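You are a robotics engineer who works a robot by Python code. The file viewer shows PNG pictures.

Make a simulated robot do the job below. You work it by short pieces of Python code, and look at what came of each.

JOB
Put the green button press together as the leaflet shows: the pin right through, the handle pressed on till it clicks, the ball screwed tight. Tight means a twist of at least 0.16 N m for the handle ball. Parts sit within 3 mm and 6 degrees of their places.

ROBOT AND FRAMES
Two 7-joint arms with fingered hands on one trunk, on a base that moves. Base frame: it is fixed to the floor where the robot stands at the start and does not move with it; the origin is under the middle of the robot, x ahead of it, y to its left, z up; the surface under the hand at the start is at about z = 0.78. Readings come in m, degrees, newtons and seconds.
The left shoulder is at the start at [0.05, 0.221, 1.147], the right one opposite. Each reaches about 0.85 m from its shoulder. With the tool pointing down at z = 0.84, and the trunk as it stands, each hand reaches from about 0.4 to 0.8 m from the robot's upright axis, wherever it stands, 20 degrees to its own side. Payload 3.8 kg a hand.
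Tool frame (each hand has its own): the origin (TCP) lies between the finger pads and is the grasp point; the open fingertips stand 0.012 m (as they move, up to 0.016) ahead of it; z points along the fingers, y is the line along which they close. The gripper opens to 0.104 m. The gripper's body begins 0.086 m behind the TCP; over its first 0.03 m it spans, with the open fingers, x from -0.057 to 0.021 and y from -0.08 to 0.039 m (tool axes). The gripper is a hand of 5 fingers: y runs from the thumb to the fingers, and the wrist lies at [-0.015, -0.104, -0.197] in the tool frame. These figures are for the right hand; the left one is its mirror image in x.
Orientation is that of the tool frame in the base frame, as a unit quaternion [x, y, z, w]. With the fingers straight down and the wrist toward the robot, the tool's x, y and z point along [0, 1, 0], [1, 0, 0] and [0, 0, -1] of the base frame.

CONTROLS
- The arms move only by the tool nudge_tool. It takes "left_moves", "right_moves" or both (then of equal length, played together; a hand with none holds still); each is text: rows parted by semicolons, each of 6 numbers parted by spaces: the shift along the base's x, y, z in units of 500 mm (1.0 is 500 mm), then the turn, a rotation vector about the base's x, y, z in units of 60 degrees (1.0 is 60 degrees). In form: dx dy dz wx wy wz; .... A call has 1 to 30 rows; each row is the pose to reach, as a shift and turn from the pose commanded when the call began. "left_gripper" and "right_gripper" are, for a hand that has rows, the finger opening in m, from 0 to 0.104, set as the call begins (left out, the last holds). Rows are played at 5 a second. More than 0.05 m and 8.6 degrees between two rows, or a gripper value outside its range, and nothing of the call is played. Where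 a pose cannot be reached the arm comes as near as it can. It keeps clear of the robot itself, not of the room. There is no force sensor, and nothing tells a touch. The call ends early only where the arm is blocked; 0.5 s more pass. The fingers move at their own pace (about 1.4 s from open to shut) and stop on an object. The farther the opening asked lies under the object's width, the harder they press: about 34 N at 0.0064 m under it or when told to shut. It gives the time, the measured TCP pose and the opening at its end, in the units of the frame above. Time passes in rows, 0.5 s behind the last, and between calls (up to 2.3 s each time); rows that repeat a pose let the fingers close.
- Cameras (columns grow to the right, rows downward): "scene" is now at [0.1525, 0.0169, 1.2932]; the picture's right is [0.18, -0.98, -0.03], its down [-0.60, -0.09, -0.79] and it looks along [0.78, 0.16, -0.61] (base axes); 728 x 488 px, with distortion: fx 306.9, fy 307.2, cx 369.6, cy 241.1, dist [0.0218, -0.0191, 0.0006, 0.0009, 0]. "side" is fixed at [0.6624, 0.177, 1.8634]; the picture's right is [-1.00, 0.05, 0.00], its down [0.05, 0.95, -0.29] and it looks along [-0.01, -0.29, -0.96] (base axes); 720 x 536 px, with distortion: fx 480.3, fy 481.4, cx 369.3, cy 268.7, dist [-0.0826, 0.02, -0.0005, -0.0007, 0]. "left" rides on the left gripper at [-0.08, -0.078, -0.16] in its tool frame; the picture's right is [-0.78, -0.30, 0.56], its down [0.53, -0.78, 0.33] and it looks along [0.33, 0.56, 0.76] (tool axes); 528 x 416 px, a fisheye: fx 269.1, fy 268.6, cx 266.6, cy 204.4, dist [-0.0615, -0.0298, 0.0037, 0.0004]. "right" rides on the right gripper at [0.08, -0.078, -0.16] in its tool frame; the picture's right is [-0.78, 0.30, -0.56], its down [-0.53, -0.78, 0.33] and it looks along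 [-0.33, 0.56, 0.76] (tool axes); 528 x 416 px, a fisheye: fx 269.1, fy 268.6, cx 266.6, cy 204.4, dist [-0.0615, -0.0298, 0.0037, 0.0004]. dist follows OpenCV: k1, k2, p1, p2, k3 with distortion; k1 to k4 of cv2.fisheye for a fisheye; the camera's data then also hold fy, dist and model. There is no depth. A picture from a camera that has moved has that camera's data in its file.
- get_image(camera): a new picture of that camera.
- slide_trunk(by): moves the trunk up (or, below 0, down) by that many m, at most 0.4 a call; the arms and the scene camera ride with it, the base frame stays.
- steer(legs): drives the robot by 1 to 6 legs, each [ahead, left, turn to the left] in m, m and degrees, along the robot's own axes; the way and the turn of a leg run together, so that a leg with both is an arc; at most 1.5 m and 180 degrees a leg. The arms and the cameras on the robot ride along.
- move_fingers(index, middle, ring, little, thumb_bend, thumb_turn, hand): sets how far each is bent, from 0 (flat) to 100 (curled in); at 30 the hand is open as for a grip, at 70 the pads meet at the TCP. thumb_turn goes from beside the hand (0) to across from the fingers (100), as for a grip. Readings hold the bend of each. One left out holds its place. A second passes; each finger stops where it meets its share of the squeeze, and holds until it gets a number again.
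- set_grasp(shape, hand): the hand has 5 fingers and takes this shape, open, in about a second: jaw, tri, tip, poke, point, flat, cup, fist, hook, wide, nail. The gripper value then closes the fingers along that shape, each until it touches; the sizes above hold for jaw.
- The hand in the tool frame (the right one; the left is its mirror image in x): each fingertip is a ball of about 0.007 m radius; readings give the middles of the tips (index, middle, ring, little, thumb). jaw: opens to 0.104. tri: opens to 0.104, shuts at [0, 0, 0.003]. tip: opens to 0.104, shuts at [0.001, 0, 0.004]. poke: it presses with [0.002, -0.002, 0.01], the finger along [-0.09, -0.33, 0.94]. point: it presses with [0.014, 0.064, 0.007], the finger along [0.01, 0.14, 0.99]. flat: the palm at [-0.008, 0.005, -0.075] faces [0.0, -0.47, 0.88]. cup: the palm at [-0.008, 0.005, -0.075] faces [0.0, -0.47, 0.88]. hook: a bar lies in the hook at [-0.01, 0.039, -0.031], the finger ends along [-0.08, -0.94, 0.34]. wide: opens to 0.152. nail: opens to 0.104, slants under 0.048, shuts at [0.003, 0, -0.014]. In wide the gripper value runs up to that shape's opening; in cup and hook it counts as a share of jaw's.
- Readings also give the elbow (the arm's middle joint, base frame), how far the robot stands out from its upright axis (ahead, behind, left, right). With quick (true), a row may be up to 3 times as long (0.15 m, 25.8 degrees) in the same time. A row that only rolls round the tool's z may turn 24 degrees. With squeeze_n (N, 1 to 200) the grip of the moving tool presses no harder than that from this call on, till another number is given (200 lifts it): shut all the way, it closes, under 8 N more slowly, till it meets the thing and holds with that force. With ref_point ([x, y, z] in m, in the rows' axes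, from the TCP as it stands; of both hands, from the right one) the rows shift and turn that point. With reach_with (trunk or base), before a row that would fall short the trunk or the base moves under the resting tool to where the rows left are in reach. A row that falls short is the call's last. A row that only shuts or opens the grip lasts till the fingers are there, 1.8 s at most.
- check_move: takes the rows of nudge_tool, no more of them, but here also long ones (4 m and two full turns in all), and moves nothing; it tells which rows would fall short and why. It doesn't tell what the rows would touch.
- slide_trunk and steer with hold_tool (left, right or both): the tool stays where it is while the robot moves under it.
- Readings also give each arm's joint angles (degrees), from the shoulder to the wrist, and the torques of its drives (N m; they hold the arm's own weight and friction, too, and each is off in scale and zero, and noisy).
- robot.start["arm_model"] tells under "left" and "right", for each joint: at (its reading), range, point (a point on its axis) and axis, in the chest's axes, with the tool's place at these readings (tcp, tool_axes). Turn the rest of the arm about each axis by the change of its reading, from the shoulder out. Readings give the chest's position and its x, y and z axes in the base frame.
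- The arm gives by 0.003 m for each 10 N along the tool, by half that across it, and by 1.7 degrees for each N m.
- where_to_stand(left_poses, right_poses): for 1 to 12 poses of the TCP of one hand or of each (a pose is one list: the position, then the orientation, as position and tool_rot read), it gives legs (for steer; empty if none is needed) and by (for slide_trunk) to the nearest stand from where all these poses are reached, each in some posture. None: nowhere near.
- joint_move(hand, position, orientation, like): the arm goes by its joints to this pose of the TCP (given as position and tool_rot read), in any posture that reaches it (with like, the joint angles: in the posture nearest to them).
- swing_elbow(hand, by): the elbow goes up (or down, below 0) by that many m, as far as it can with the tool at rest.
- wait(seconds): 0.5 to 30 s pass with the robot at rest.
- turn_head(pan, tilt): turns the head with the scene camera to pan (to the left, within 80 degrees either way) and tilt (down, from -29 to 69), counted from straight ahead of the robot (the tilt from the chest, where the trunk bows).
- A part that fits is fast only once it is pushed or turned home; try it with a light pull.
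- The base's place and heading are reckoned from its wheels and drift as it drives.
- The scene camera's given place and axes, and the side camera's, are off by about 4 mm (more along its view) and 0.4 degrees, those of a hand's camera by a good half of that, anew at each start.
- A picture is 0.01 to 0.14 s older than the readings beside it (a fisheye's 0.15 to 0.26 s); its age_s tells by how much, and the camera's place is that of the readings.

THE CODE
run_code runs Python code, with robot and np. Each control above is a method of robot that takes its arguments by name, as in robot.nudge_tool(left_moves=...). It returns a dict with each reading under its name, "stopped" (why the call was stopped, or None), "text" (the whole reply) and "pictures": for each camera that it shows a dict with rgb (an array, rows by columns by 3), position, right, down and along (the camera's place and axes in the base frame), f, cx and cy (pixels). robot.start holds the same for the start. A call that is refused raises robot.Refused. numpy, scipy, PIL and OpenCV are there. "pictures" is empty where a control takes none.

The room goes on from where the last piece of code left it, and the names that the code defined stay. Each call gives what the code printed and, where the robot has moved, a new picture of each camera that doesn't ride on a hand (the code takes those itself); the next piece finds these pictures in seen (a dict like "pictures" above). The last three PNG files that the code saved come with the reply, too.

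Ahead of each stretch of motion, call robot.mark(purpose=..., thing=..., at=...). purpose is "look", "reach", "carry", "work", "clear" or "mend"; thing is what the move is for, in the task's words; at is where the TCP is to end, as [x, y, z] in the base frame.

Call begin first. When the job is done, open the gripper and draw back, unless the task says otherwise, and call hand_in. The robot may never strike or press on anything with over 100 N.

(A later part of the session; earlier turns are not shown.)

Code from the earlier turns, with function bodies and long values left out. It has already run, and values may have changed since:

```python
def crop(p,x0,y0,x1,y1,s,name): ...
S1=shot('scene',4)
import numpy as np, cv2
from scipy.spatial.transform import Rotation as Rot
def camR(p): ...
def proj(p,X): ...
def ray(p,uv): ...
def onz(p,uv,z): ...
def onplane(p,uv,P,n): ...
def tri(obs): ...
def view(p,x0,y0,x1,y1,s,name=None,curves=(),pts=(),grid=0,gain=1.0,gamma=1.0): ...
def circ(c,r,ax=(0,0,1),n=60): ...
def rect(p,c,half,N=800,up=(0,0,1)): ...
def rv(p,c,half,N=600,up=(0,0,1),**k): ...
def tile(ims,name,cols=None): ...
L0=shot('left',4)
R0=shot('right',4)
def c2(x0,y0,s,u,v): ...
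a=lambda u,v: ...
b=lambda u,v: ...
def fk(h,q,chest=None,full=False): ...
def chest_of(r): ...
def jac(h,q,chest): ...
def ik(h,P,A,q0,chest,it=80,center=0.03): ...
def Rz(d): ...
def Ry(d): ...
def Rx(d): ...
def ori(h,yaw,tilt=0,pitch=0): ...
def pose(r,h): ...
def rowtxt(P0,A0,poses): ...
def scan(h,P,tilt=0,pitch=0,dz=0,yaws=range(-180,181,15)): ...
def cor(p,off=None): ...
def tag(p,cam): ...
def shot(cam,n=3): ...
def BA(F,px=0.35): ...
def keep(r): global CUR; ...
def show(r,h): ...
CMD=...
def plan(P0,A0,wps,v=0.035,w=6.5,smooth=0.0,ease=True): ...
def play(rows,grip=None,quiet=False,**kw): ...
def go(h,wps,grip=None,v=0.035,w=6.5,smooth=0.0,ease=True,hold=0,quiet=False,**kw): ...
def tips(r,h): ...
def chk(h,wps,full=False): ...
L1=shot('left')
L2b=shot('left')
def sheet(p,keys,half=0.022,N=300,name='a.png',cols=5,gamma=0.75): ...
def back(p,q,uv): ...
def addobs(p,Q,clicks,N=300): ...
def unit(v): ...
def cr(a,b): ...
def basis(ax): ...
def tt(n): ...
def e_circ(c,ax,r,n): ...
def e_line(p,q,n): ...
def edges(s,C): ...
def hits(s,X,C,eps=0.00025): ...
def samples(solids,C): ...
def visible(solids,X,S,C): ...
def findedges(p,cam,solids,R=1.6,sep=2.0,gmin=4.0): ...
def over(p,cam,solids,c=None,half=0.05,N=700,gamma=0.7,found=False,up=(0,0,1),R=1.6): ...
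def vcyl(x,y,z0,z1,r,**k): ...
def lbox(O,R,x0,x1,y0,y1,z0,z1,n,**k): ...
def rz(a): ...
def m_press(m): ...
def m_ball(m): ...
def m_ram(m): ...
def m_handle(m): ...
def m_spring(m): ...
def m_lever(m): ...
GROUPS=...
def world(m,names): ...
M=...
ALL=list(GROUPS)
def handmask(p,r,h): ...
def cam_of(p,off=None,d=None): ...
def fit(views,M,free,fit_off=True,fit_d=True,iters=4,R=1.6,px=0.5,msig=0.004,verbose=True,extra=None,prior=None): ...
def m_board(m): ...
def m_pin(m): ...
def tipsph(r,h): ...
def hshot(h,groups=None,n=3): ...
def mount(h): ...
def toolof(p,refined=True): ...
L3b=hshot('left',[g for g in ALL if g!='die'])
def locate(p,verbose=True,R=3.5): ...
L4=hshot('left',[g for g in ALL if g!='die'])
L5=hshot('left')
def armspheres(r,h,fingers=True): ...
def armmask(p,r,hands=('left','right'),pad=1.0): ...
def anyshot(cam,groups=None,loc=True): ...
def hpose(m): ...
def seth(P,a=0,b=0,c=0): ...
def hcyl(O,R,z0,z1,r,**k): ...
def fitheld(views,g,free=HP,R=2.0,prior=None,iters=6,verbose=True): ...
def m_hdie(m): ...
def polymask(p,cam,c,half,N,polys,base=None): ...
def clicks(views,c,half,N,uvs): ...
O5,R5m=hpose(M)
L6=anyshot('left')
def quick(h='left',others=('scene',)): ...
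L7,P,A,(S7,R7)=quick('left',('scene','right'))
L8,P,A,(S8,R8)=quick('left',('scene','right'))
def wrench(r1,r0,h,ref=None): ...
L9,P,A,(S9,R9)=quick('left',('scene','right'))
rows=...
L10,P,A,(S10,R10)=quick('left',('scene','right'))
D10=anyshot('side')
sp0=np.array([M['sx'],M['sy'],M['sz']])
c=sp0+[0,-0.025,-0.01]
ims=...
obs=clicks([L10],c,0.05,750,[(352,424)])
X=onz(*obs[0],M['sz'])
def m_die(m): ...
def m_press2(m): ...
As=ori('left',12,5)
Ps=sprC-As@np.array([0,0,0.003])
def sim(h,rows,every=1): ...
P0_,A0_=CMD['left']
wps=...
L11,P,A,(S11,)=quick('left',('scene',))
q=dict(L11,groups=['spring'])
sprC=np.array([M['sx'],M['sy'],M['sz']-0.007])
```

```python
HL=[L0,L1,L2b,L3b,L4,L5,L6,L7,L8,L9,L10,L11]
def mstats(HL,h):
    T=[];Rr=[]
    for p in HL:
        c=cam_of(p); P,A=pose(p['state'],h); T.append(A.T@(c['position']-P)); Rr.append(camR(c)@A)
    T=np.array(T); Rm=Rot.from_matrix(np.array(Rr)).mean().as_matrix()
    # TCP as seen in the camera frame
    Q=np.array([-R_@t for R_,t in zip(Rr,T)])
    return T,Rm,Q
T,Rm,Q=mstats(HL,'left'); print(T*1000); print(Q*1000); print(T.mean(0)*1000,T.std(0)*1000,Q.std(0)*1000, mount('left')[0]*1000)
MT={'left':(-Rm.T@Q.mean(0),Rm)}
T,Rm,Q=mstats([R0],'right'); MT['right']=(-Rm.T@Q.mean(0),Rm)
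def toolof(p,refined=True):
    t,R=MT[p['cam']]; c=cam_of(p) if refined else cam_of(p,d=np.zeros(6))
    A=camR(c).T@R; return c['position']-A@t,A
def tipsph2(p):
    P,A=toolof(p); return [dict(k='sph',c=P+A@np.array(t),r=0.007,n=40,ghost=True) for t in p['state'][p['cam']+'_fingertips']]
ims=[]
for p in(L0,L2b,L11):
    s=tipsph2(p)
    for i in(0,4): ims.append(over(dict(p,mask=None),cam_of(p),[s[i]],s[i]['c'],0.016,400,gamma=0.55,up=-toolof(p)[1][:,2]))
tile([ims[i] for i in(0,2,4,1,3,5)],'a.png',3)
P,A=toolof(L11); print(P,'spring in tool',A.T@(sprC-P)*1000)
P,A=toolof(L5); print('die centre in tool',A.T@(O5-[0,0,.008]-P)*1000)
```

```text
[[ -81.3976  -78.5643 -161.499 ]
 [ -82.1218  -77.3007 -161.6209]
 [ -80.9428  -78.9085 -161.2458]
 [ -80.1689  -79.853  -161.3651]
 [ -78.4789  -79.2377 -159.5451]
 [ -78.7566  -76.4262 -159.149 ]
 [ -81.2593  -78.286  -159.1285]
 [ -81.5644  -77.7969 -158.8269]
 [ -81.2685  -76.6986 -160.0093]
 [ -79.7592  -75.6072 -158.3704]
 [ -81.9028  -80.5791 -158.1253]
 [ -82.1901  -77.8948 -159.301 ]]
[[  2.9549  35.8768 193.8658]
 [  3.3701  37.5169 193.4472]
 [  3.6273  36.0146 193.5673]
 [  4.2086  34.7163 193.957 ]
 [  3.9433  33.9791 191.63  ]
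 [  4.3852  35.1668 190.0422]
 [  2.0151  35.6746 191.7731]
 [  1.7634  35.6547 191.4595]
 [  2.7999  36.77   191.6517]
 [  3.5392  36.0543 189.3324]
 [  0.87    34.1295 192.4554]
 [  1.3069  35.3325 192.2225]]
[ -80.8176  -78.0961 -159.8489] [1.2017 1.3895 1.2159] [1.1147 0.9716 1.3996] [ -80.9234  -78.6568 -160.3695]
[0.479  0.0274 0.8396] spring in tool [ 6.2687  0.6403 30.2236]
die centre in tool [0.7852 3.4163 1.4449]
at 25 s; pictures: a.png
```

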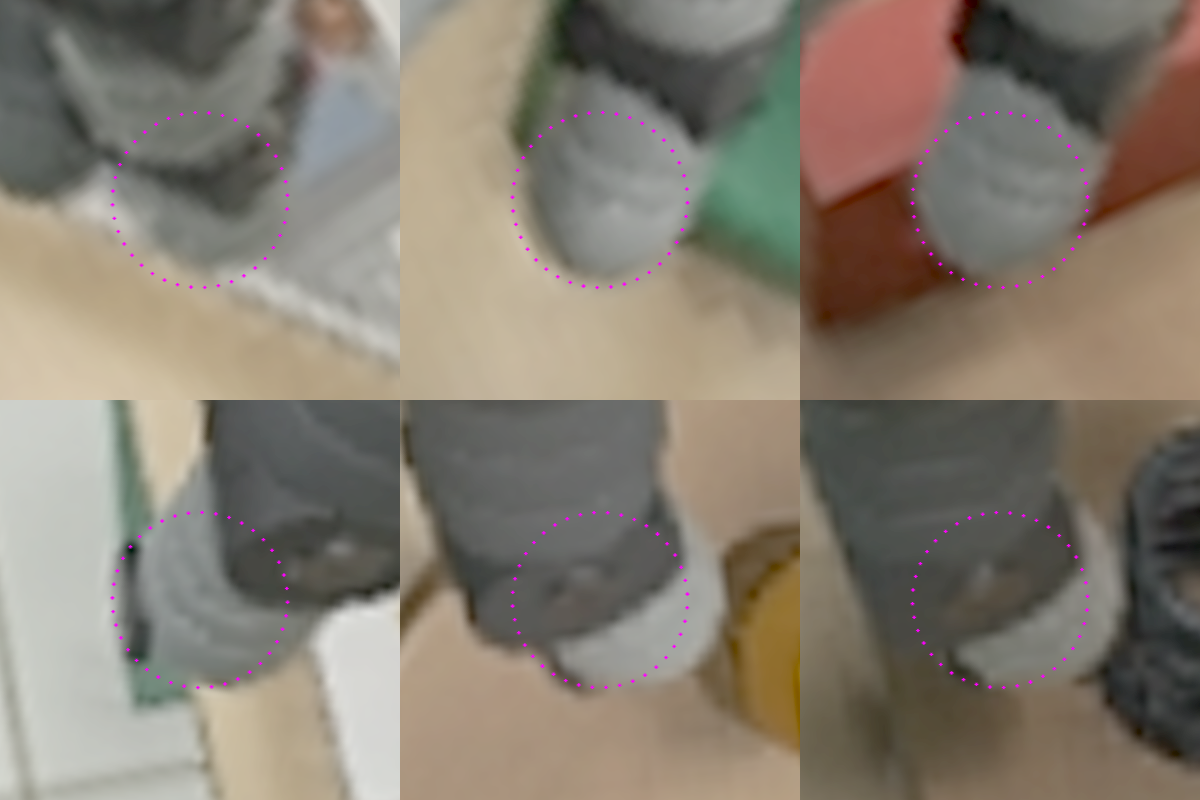

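```python
robot.mark(purpose="reach", thing="spring", at=[float(x) for x in Ps])
P,A=toolof(L11); d=sprC-(P+A@np.array([0.0003,0.0015,0.003])); print(d)
P0_=CMD['left'][0]
r=go('left',[(P0_+d*[1,1,0.35],As),(P0_+d,As)],v=0.01,quiet=True)
r=play({'left':[CMD['left']]},{'left':0.0},squeeze_n=10)
L12,P,A,(S12,)=quick('left',('scene',))
def m_hspring(m):
    O,R=hpose(m); return [hcyl(O,R,0,m['sp_h'],m['sr'],n=48,m=12)]   # O: middle of the bottom
GROUPS['hspring']=m_hspring; M['sp_h']=M['sz']-M['zd']; seth([M['sx'],M['sy'],M['zd']])
print('spring in tool',A.T@(sprC-P)*1000)
tile([over(dict(p,mask=None),cam_of(p),m_hspring(M),sprC-[0,0,.005],0.035,600,gamma=0.55) for p in(L12,S12)],'a.png')
```

```text
[-0.0017  0.0033 -0.0276]
t 28.3 stopped None left P [0.4783 0.0333 0.8136] w 0.0188 bend [63.0, 96.0, 98.0, 100.0, 62.0, 100.0]
  q [37.6, 22.5, -52.3, 113.9, 5.5, -93.9, 68.0] tau [12.36, -0.6, 4.34, 4.62, -0.61, 0.49, 0.09] chest [0.0111, 0.0009, 1.1526]
  dev mm [ 1.4821 -0.5642 -0.7121] deg [-0.0564  0.0281 -0.0559]
  tips [[-0.0002, 0.0152, 0.0043], [0.0082, -0.0031, -0.0516], [0.0253, -0.0073, -0.0603], [0.0362, -0.0086, -0.0658], [0.0009, -0.018, 0.0026]]
[(745, 0.21)]

  d left [ 2.84 -0.53  0.45] [ 0.068 -0.234  0.02 ]
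  tool(img) [476.4454  31.7091 812.7872]  -cmd [-0.3725 -2.155  -1.5249] [-0.1926  0.1764 -0.0107]  cam-cmd [-0.388   0.9478  0.4372]  read-cmd [ 1.4821 -0.5642 -0.7121]
[(798, 0.159)]

  d scene [ 0.1  -0.2   0.06] [ 0.064 -0.025  0.006]
spring in tool [-0.855   2.1228  3.9103]
at 28 s; pictures: scene, side, a.png
```

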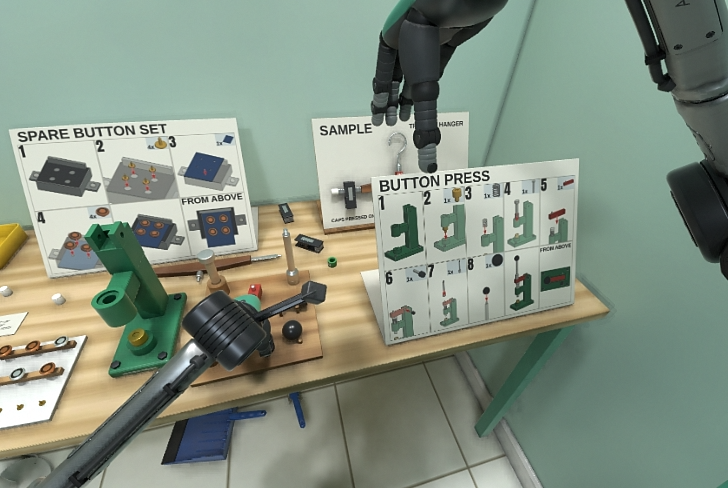

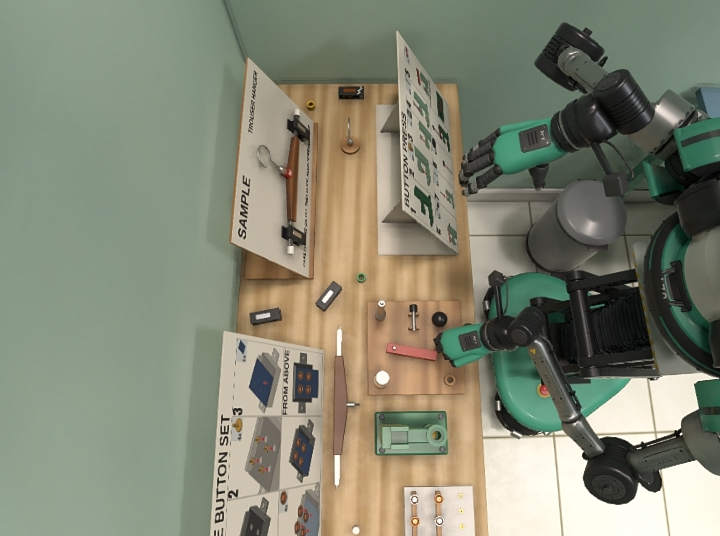

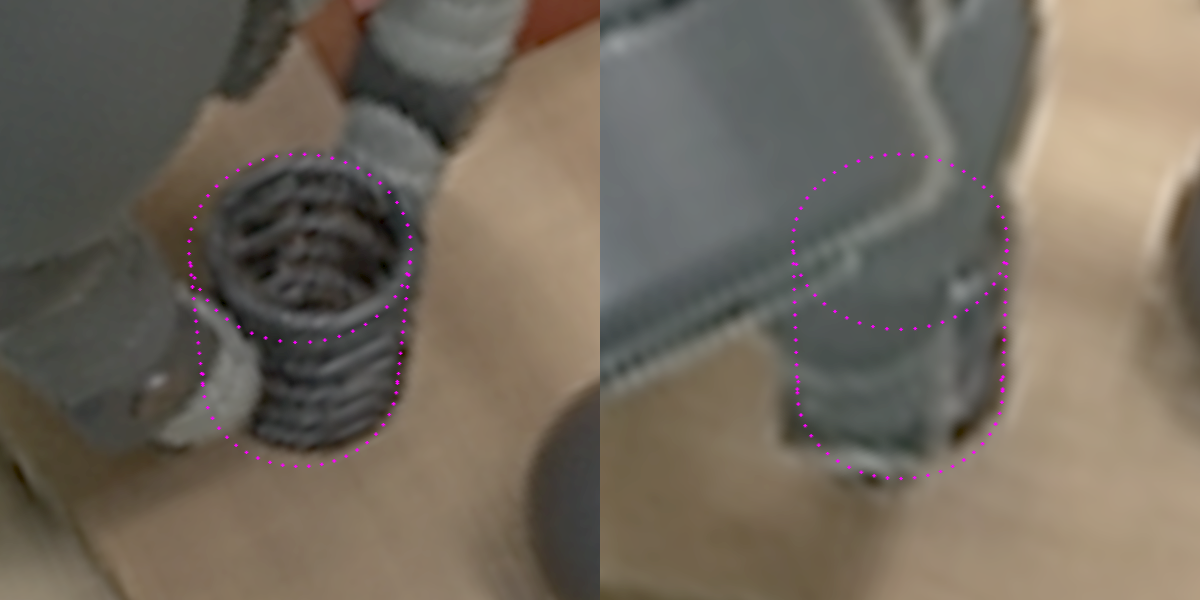

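```python
As2=ori('left',30,5); P0_=CMD['left'][0]
gd=np.array([M['px'],M['py'],0])
hov=gd-(As2@np.array([-0.001,0.0035,0]))*[1,1,0]+[0,0.001,0.9615]
robot.mark(purpose="carry", thing="spring", at=[float(x) for x in hov-[0,0,0.015]])
wps=[(P0_+[0,0,0.045],As),(np.array([0.505,0.15,0.972]),ori('left',24,5)),(hov+[-0.003,-0.008,0.008],As2),(hov,As2)]
chk('left',wps)
r=go('left',wps,v=0.025,smooth=0.6,hold=1)
L13,P,A,(S13,R13)=quick('left',('scene','right'))
P12,A12=toolof(L12); O=P+A@A12.T@(np.array([M['sx']+0.002,M['sy'],M['zd']])-P12); seth(O); print(O)
c=O+[0,0,0.01]
tile([over(dict(p,mask=None),cam_of(p),m_hspring(M)+m_press(M),c,0.04,600,gamma=0.55) for p in(L13,S13,R13)],'a.png')
```

```text
every row is in reach
t 31.8 stopped None left P [0.536  0.2297 0.962 ] w 0.0177 bend [62.0, 100.0, 100.0, 100.0, 63.0, 100.0]
  q [45.8, 35.1, -24.8, 116.3, 21.5, -108.2, 59.4] tau [14.81, 2.63, 4.78, 3.05, -0.5, 0.5, 0.06] chest [0.0111, 0.0009, 1.1527]
  dev mm [-0.3656  1.2205  0.5   ] deg [-0.0936 -0.1032  0.1991]
  tips [[-0.0002, 0.0152, 0.0043], [0.0078, -0.0023, -0.0583], [0.0246, -0.0044, -0.0654], [0.0367, -0.0059, -0.07], [-0.0001, -0.0172, 0.0026]]
[(904, 0.261)]

  d left [ 1.87 -1.56  0.87] [ 0.011 -0.194  0.017]
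  tool(img) [537.9492 228.2569 961.5133]  -cmd [ 1.5836 -0.2226  0.0133] [-0.2356 -0.0428  0.0385]  cam-cmd [-0.5153  1.5921  1.3329]  read-cmd [-0.3656  1.2205  0.5   ]
[(1192, 0.152)]

  d scene [0.19 0.02 0.25] [ 0.042 -0.019 -0.002]
[(907, 0.129)]

  d right [ 0.05 -0.41  0.55] [-0.02   0.017 -0.04 ]
[0.5424 0.2289 0.9332]
at 32 s; pictures: scene, side, a.png
```

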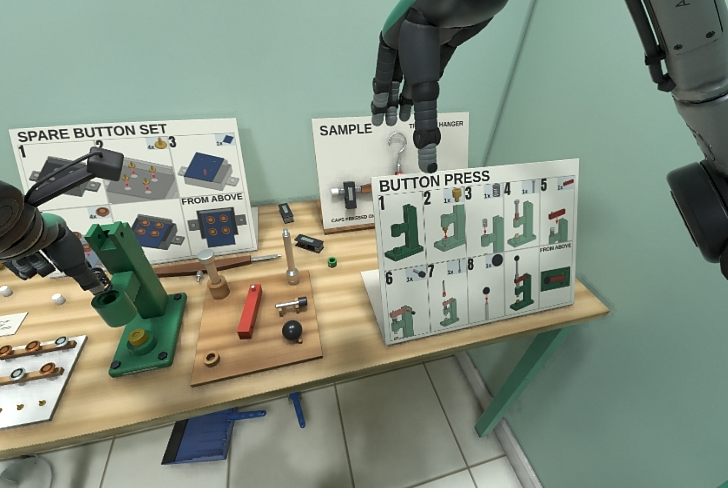

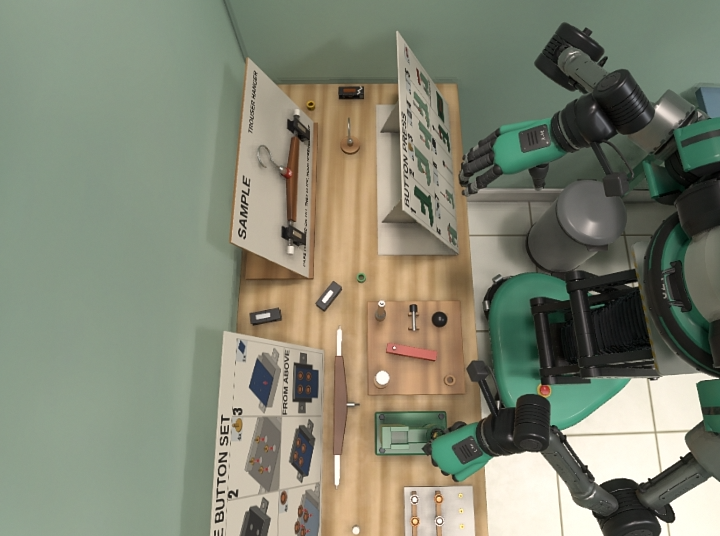

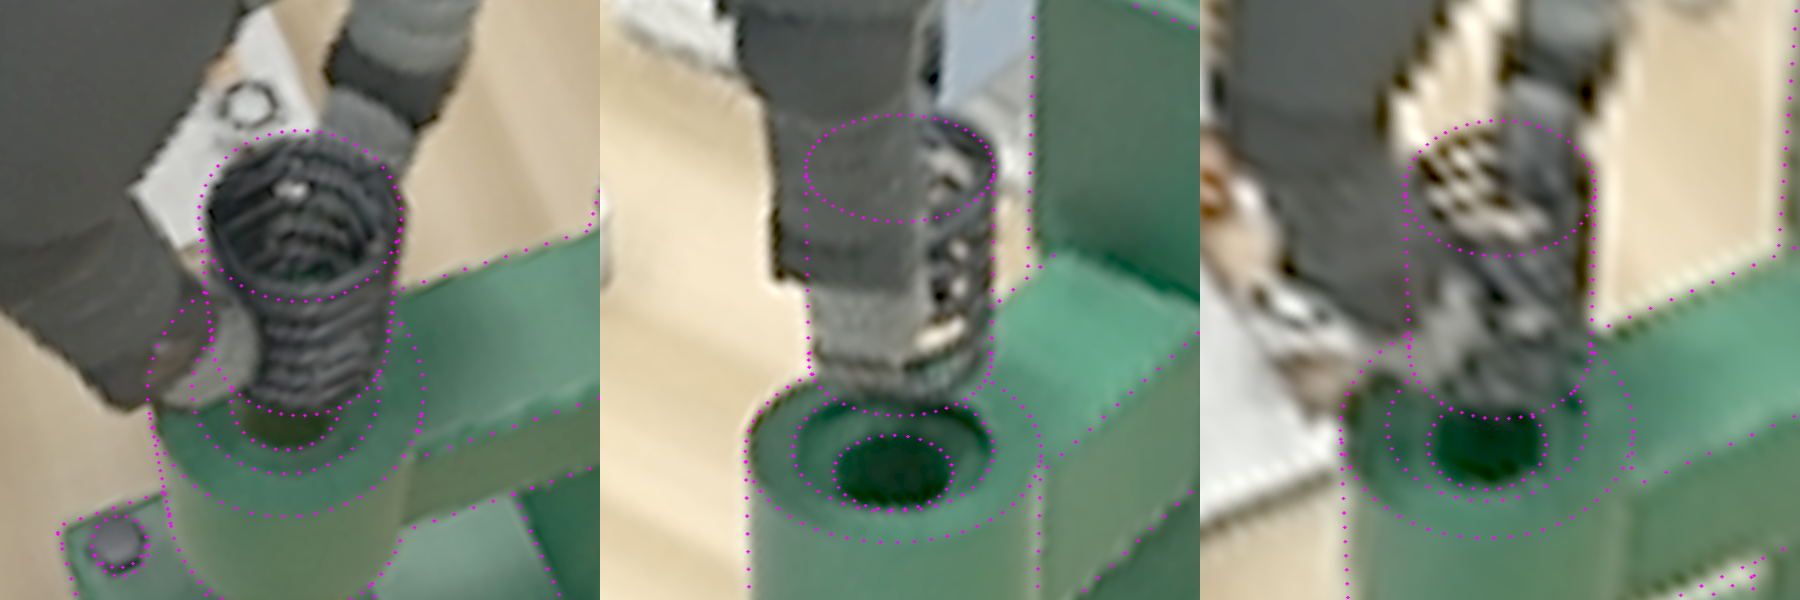

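```python
L13['hmask']=polymask(L13,cam_of(L13),c,0.04,600,[[(0,0),(230,0),(180,200),(215,280),(268,330),(262,400),(150,430),(0,400)],[(310,0),(480,0),(420,190),(395,175),(320,135)]])
M['sr']=0.0120; vs=fitheld([L13],'hspring',prior=dict(hz_=0.0005,ha_=0.002,hb_=0.002))
O,Rm=hpose(M); sprT=(A.T@(O-P),A.T@Rm)
im=over(vs[0],cam_of(L13),m_hspring(M),c,0.04,600,gamma=0.55,found=True)
d=np.array([M['px']-O[0],M['py']-O[1],0]); print(d)
P0_=CMD['left'][0]; r13=dict(CUR)
r=play({'left':[(P0_+d*k+[0,0,-z],As2) for k,z in((0.6,0.003),(1,0.0075),(1,0.0115),(1,0.0145),(1,0.0168))]})
L14,P,A,(S14,R14)=quick('left',('scene','right')); wrench(CUR,r13,'left')
O=P+A@sprT[0]; print(O); seth(O)
tile([im]+[over(dict(p,mask=None),cam_of(p),m_hspring(M)+m_press(M),O+[0,0,.01],0.04,600,gamma=0.55) for p in(L14,S14,R14)],'a.png',2)
```

```text
hspring at [543.2801 229.6588 933.1147] tilt x,y, yaw deg [0.9395 0.1318 0.    ] sd {'hx_': np.float64(0.32), 'hy_': np.float64(0.32), 'hz_': np.float64(0.46), 'ha_': np.float64(0.82), 'hb_': np.float64(1.09)}
[-0.0034 -0.0013  0.    ]
t 33.2 stopped None left P [0.5339 0.2274 0.9461] w 0.0178 bend [62.0, 100.0, 100.0, 100.0, 63.0, 100.0]
  q [43.2, 35.5, -25.1, 117.0, 20.4, -106.4, 60.2] tau [11.76, 2.28, 2.82, 2.44, -0.02, -0.03, 0.07] chest [0.0108, 0.0009, 1.1528]
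  dev mm [0.9198 0.2125 1.4   ] deg [-0.2036 -0.3039  0.1049]
  tips [[-0.0002, 0.0152, 0.0043], [0.0078, -0.0023, -0.0583], [0.0246, -0.0044, -0.0654], [0.0367, -0.0059, -0.07], [-0.0001, -0.0172, 0.0026]]
[(922, 0.29)]

  d left [ 1.01 -2.17  0.93] [-0.007 -0.162 -0.115]
  tool(img) [534.9991 227.3544 945.9009]  -cmd [2.0189 0.1669 1.2009] [-0.2651 -0.249   0.0957]  cam-cmd [-0.5569  1.0678  1.8044]  read-cmd [0.9198 0.2125 1.4   ]
[(1037, 0.168)]

  d scene [0.06 0.23 0.28] [ 0.006 -0.022 -0.003]
[(878, 0.124)]

  d right [-0.   -0.36  0.36] [-0.033  0.011 -0.04 ]
wrench on hand [ 3.2114  1.1171  6.1939 -0.1495  0.5944 -0.1119]  res [-0.0127 -0.022   0.0196 -0.     -0.0009 -0.0005 -0.0004] 
 force only [0.9758 0.5614 4.8599] res [-0.5102 -0.0794 -0.3769  0.3572 -0.0775 -0.041   0.0827]
[0.5404 0.2287 0.9175]
at 33 s; pictures: scene, side, a.png
```

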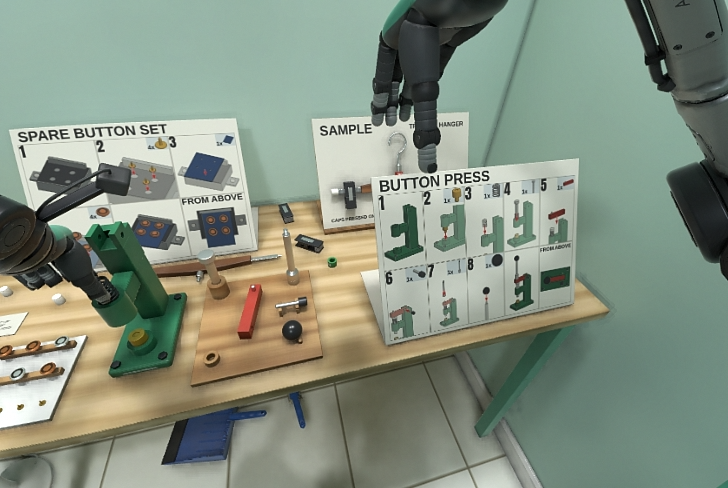

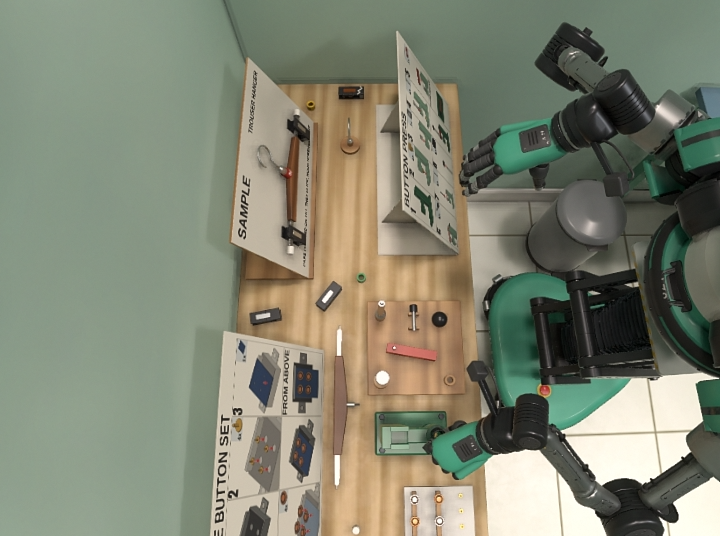

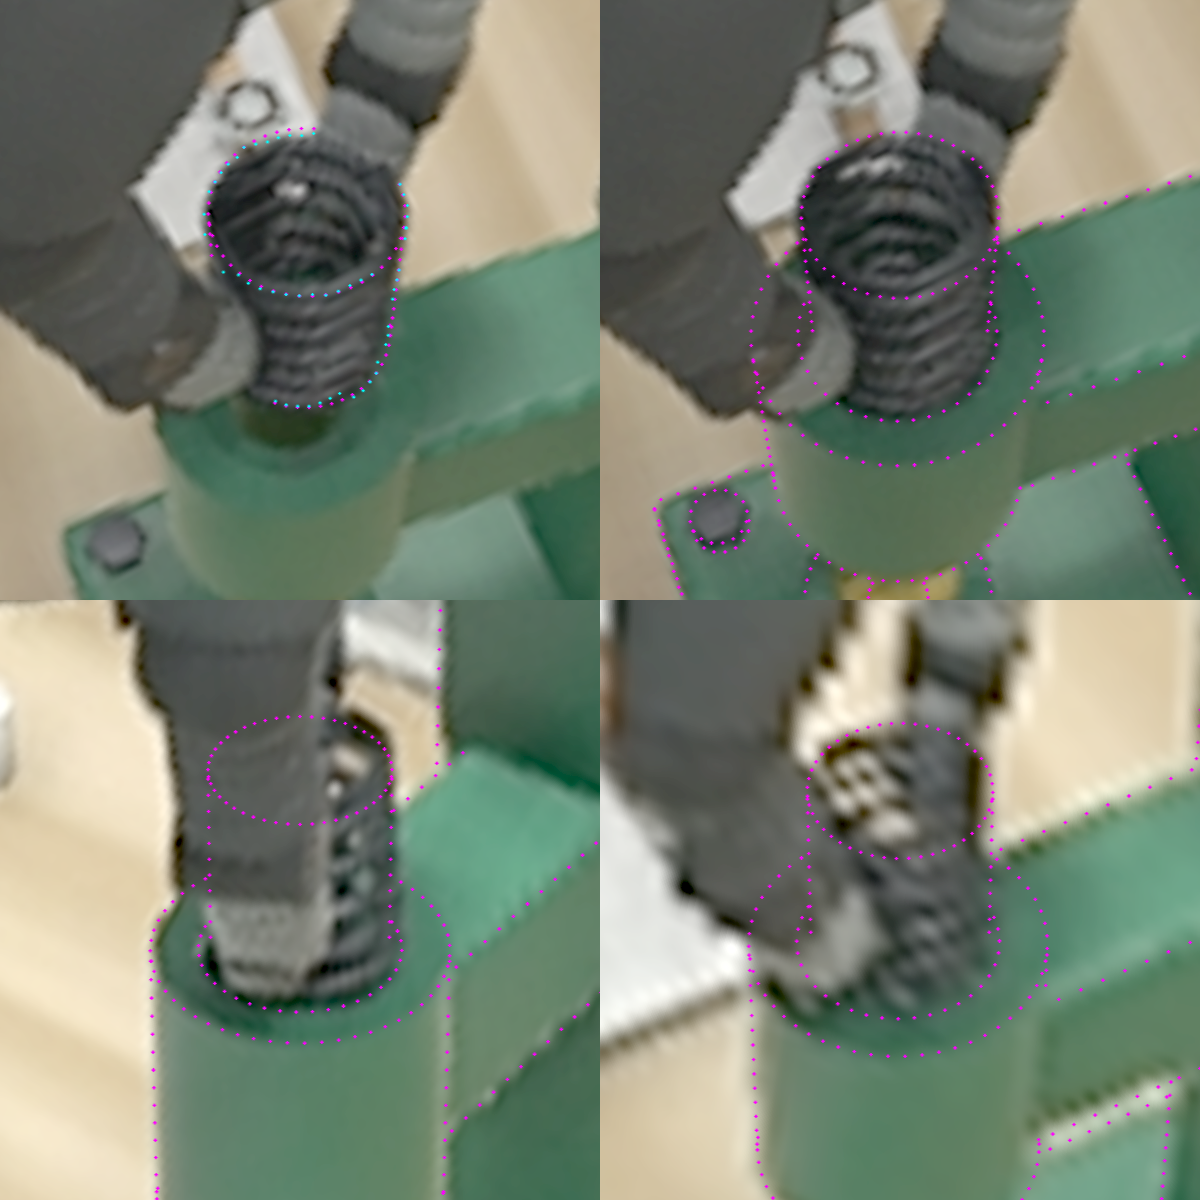

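```python
Ar=ori('left',15,0); ramC=np.array([M['rx2'],M['ry2'],(M['rz0']+M['rz1'])/2])
Pr=ramC-Ar@np.array([0.0003,0.002,0.005])
P0_=CMD['left'][0]
wps=[(P0_+[0,0,0.04],As2),(np.array([0.55,0.15,0.985]),ori('left',22,3)),(Pr+[-0.01,0.002,0.05],Ar),(Pr+[0,0,0.032],Ar)]
chk('left',wps+[(Pr,Ar),(Pr+[0,0,0.06],Ar),(np.array([0.56,0.14,1.06]),Ar),(np.array([0.538,0.228,1.075]),Ar),(np.array([0.538,0.228,0.96]),Ar)])
robot.mark(purpose="clear", thing="spring", at=[float(x) for x in P0_+[0,0,0.04]])
r=play({'left':[(P0_+[0,0,0.001],As2)]*2},{'left':0.046},quiet=True)
print(r['left_gripper_width'])
robot.mark(purpose="reach", thing="ram", at=[float(x) for x in Pr])
r=go('left',wps,v=0.025,smooth=0.5)
def m_spring2(m): return [vcyl(m['s2x'],m['s2y'],m['zc'],m['s2z'],m['sr'],n=40,m=10)]
GROUPS['spring2']=m_spring2; M.update(s2x=M['px'],s2y=M['py'],s2z=M['zc']+M['sp_h'])
L15,P,A,(S15,R15)=quick('left',('scene','right')); D15=anyshot('side')
print('ram in tool',A.T@(ramC-P)*1000)
c=np.array([M['px'],M['py'],0.93])
tile([over(dict(p,mask=None),cam_of(p),m_spring2(M)+m_press(M),c,0.04,500,gamma=0.55) for p in(L15,S15,R15)]+[over(dict(p,mask=None),cam_of(p),m_ram(M)+m_board(M),ramC-[0,0,.03],0.06,500,gamma=0.7) for p in(L15,S15,R15)],'a.png',3)
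```

```text
every row is in reach
0.0232
t 37.0 stopped None left P [0.6342 0.1127 0.9255] w 0.0463 bend [52.0, 93.0, 95.0, 96.0, 52.0, 100.0]
  q [61.4, 17.2, -41.0, 86.0, 17.0, -94.0, 49.1] tau [18.01, 0.27, 4.67, 4.32, -0.58, 0.71, 0.13] chest [0.0112, 0.0009, 1.1526]
  dev mm [0.0525 0.1629 1.7209] deg [-0.0909  0.0698 -0.0463]
  tips [[0.0006, 0.0295, 0.0037], [0.0092, -0.0031, -0.0474], [0.0249, -0.0068, -0.0559], [0.0355, -0.0079, -0.0616], [0.0004, -0.0308, 0.0033]]
[(743, 0.245)]

  d left [ 1.04 -2.87  0.9 ] [-0.067 -0.051  0.018]
  tool(img) [635.5263 111.1744 925.0646]  -cmd [ 1.3788 -1.3627  1.2856] [-0.0189  0.2496 -0.0555]  cam-cmd [-1.6855  0.1819  1.6707]  read-cmd [0.0525 0.1629 1.7209]
[(771, 0.153)]

  d scene [ 0.26  0.13 -0.28] [-0.003 -0.016  0.038]
[(596, 0.128)]

  d right [-0.08 -0.44  0.38] [-0.026 -0.012 -0.017]
ram in tool [ 1.9433  1.1833 38.2824]
at 37 s; pictures: scene, side, a.png
```

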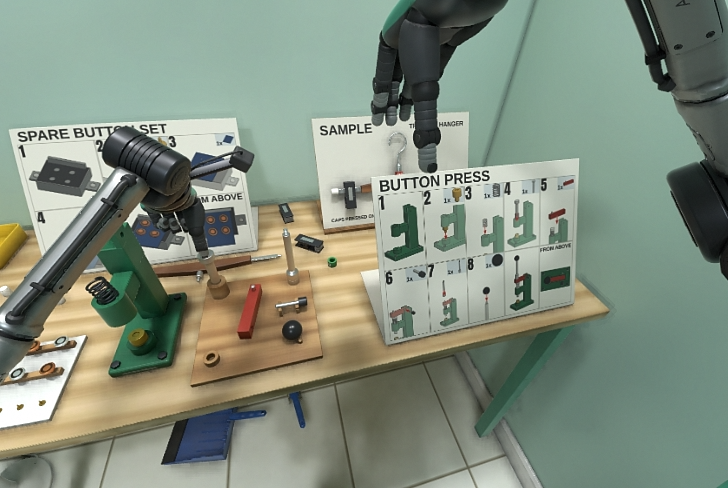

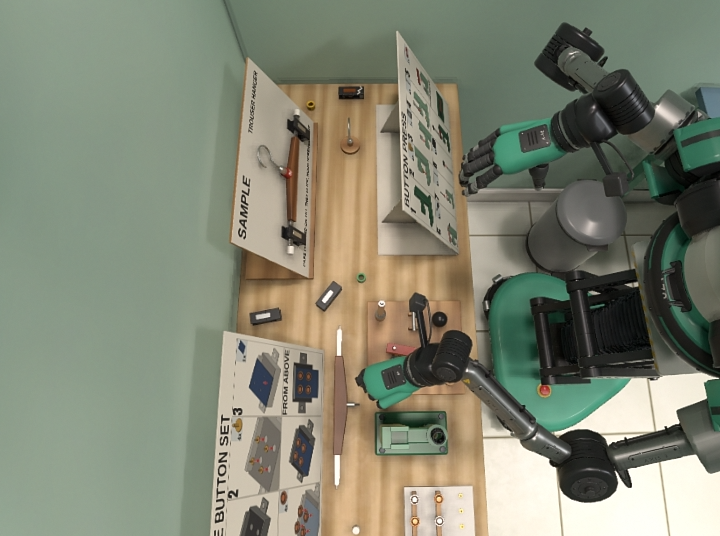

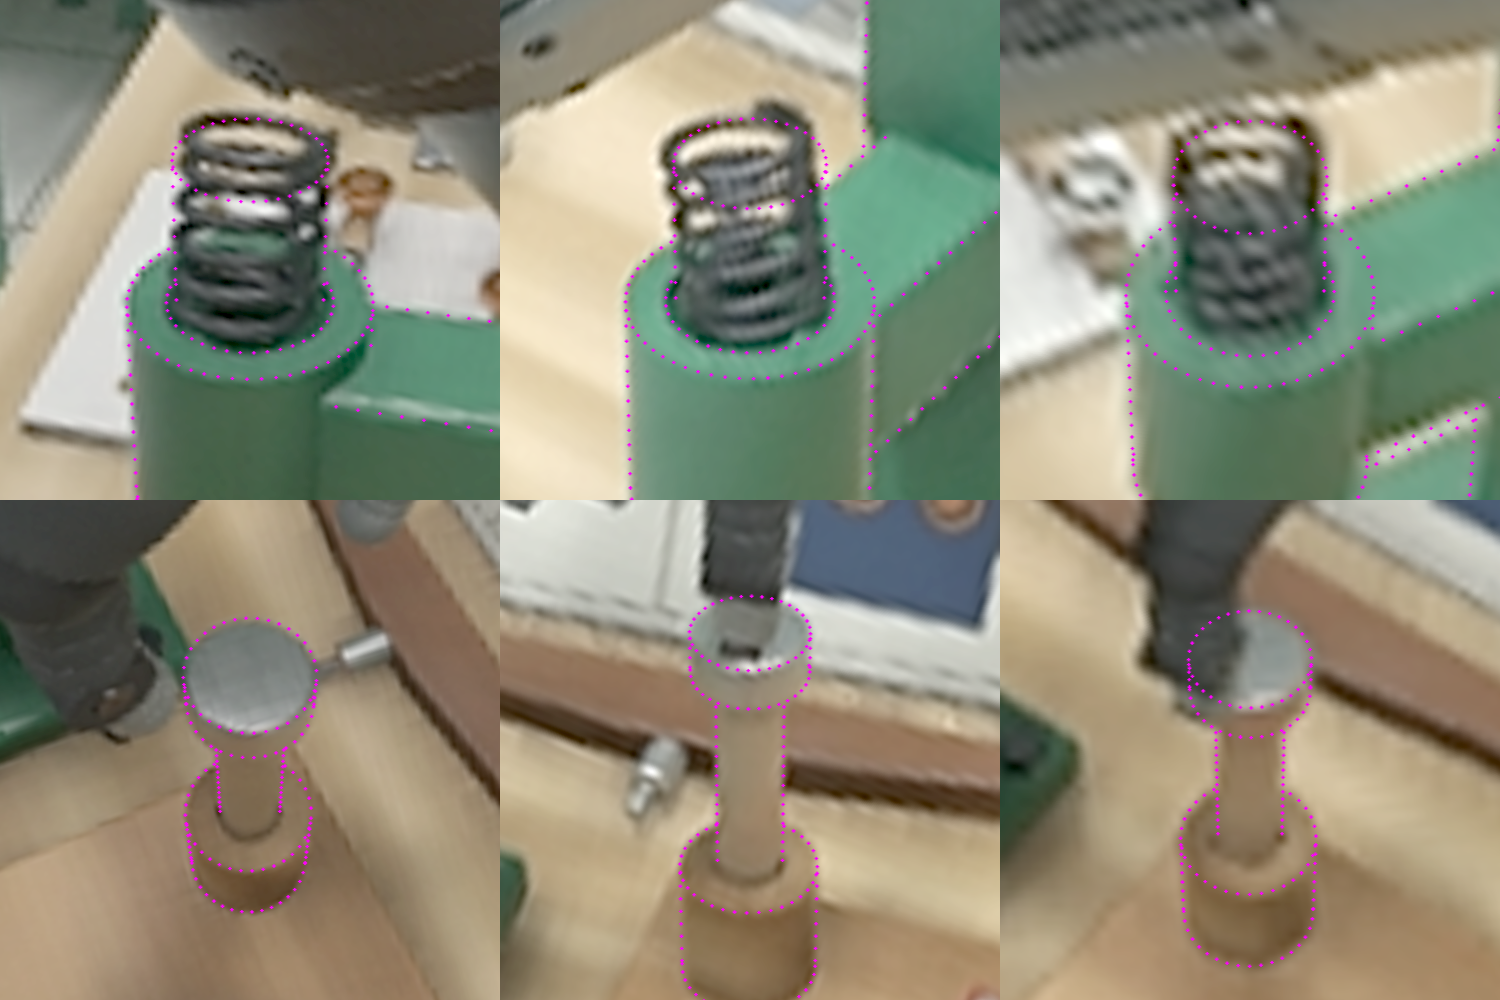

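```python
def m_hspring_s(m):
    O,R=hpose(m); return [hcyl(O,R,0.006,m['sp_h']-0.001,0.012,n=48,m=30,use='s')]
GROUPS['hspring_s']=m_hspring_s
seth([M['px'],M['py'],M['zc']],-4,2)
for p in(L15,S15,R15): p['hmask']=None
vs=fitheld([L15,S15,R15],'hspring_s',['hx_','hy_','ha_','hb_'],prior=dict(ha_=0.02,hb_=0.02))
ims=[over(dict(p,mask=None),cam_of(p),m_hspring(M),c,0.03,500,gamma=0.6) for p in(L15,S15,R15)]
ims+=[rv(cam_of(L15),c,0.03,500,gamma=0.6),rv(cam_of(S15),c,0.03,500,gamma=0.6),over(dict(D15,mask=None),cam_of(D15),m_hspring(M)+m_press(M),c,0.03,500,gamma=0.8,up=(1,0,0))]
ims+=[rv(cam_of(p),sp0-[0,0,.016],0.03,500,gamma=0.6) for p in(L3b,S1,L2b)]
tile(ims,'a.png',3)
```

```text
hspring_s at [538.6311 225.0561 915.7815] tilt x,y, yaw deg [-10.6314   3.5597   0.    ] sd {'hx_': np.float64(0.45), 'hy_': np.float64(0.69), 'ha_': np.float64(3.26), 'hb_': np.float64(2.14)}
at 37 s; pictures: a.png
```

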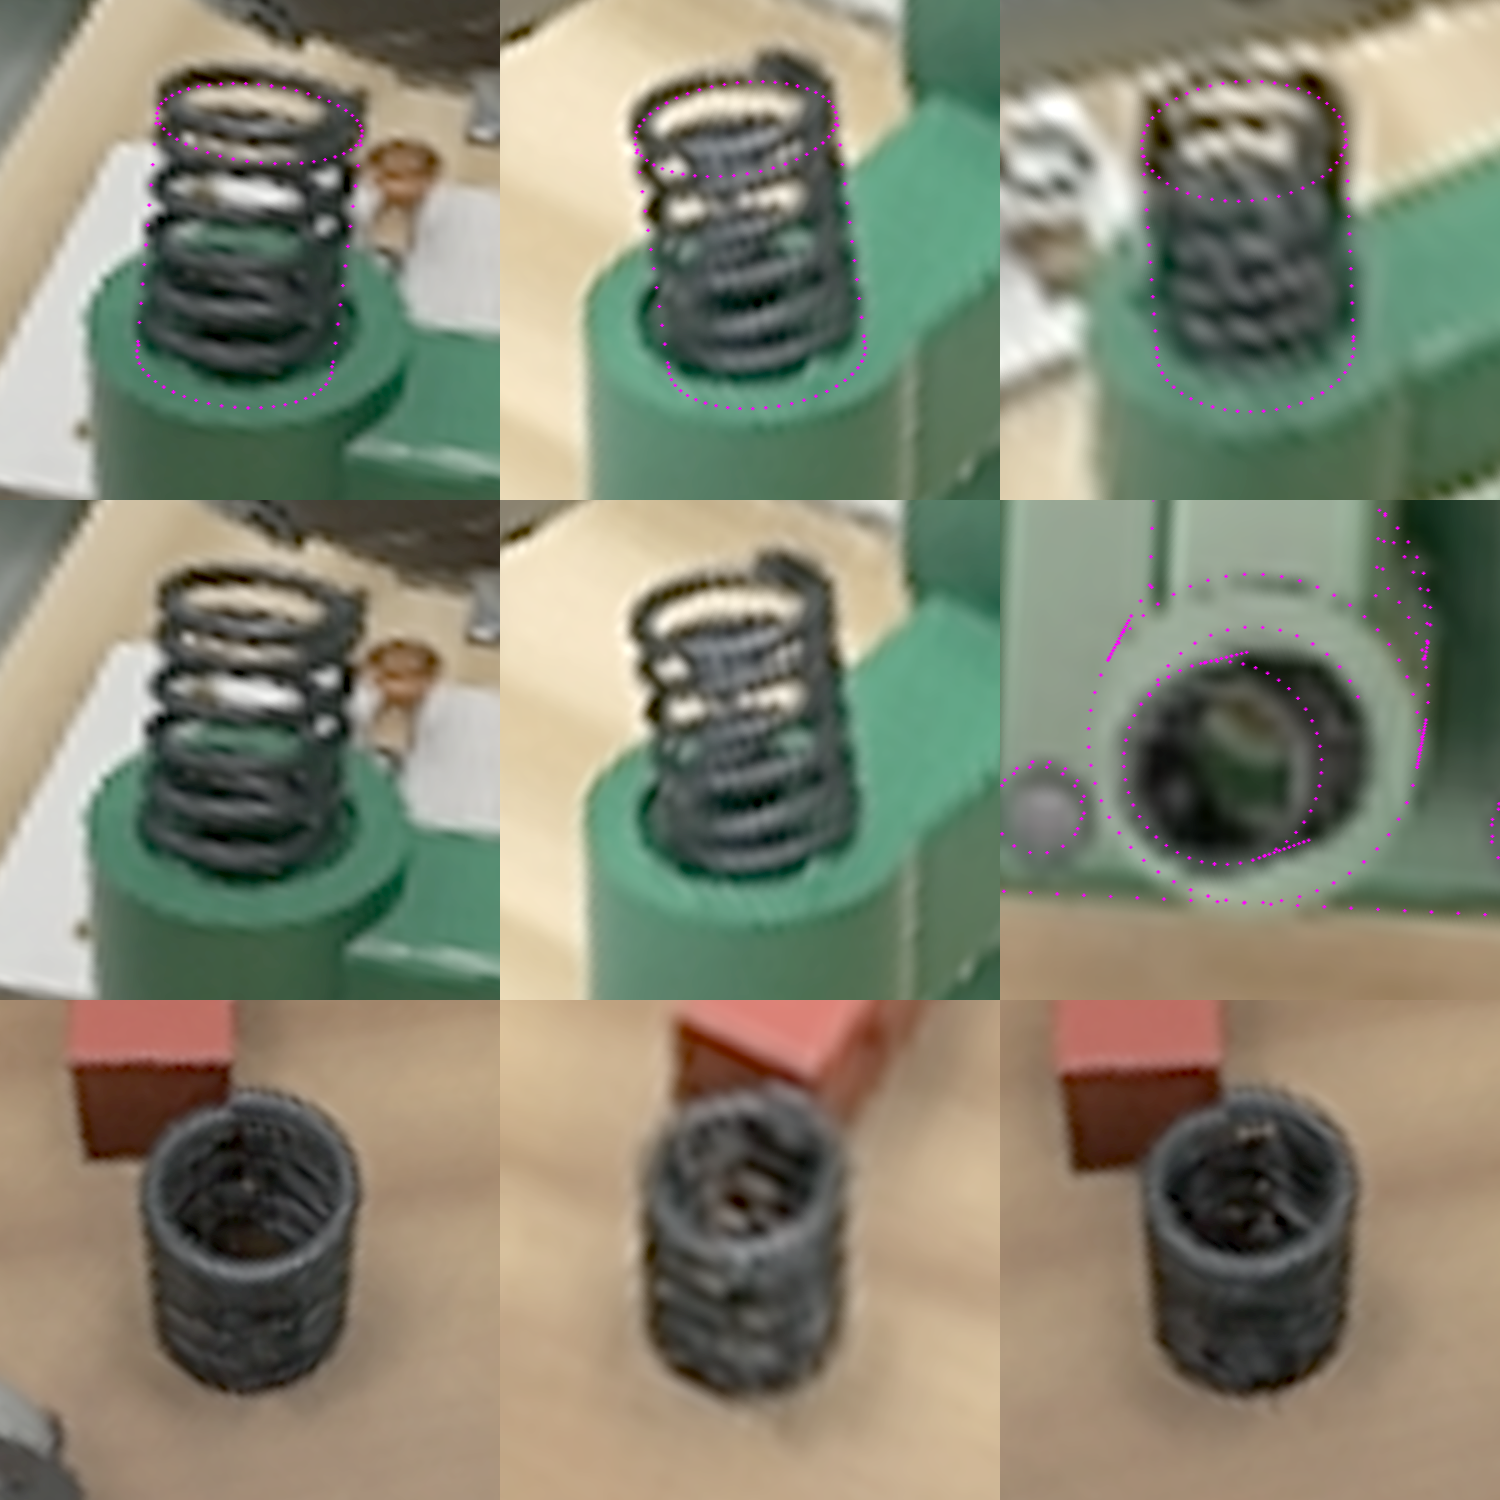

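```python
sprTilt=hpose(M)
q=dict(L15,groups=['ram']); fit([q],M,['rx2','ry2'],fit_off=False,fit_d=False)
ramC=np.array([M['rx2'],M['ry2'],(M['rz0']+M['rz1'])/2])
P,A=toolof(L15); d=ramC-(P+A@np.array([0.0003,0.0025,0.005])); print(d)
P0_=CMD['left'][0]
r=go('left',[(P0_+d*[1,1,0.35],Ar),(P0_+d,Ar)],v=0.012,quiet=True); rb=dict(CUR)
STATIC=['press2','die','board','ball','handle','lever','pin']
r=play({'left':[CMD['left']]},{'left':0.0},squeeze_n=20); wrench(CUR,rb,'left')
L16,P,A,(S16,R16)=quick('left',('scene','right'))
print('ram in tool',A.T@(ramC-P)*1000)
tile([over(dict(p,mask=None),cam_of(p),m_ram(M)+m_board(M),ramC-[0,0,.03],0.06,600,gamma=0.7) for p in(L16,S16,R16)],'a.png',3)
```

```text
[(57, 0.355)]
rx2=635.78(0.15) ry2=113.14(0.19)
[-0.0021  0.001  -0.0333]
t 40.0 stopped None left P [0.6318 0.1122 0.8915] w 0.0225 bend [62.0, 96.0, 98.0, 99.0, 62.0, 100.0]
  q [58.4, 18.4, -43.1, 85.9, 16.2, -90.2, 51.2] tau [17.79, 0.26, 4.82, 4.52, -0.54, 0.63, 0.12] chest [0.0111, 0.0009, 1.1531]
  dev mm [-0.2839 -1.3707  0.996 ] deg [ 0.      0.     -0.0463]
  tips [[-0.0059, 0.0172, 0.0043], [0.009, -0.0033, -0.0515], [0.0252, -0.007, -0.0608], [0.0363, -0.0064, -0.0657], [0.0044, -0.0174, 0.0016]]
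wrench on hand [ 1.8805  0.3248 -0.3202 -0.08    0.302  -0.0822]  res [-0.0169 -0.0172  0.0282  0.     -0.001  -0.0004 -0.0004] 
 force only [ 0.6073  0.0667 -0.6868] res [-0.2535 -0.1411 -0.2103  0.1688 -0.0526 -0.035   0.0443]
[(682, 0.24)]

  d left [ 2.71 -0.57  0.79] [-0.008 -0.114  0.064]
  tool(img) [632.8491 111.1338 889.6385]  -cmd [ 0.7652 -2.4369 -0.8655] [-0.0488  0.0181 -0.0028]  cam-cmd [ 0.1421 -0.0314  1.2796]  read-cmd [-0.2839 -1.3707  0.996 ]
[(731, 0.146)]

  d scene [ 0.34  0.35 -0.03] [-0.015 -0.008  0.022]
[(492, 0.126)]

  d right [-0.24 -0.46  0.52] [-0.015 -0.008 -0.044]
ram in tool [1.1826 3.3509 2.8568]
at 40 s; pictures: scene, side, a.png
```

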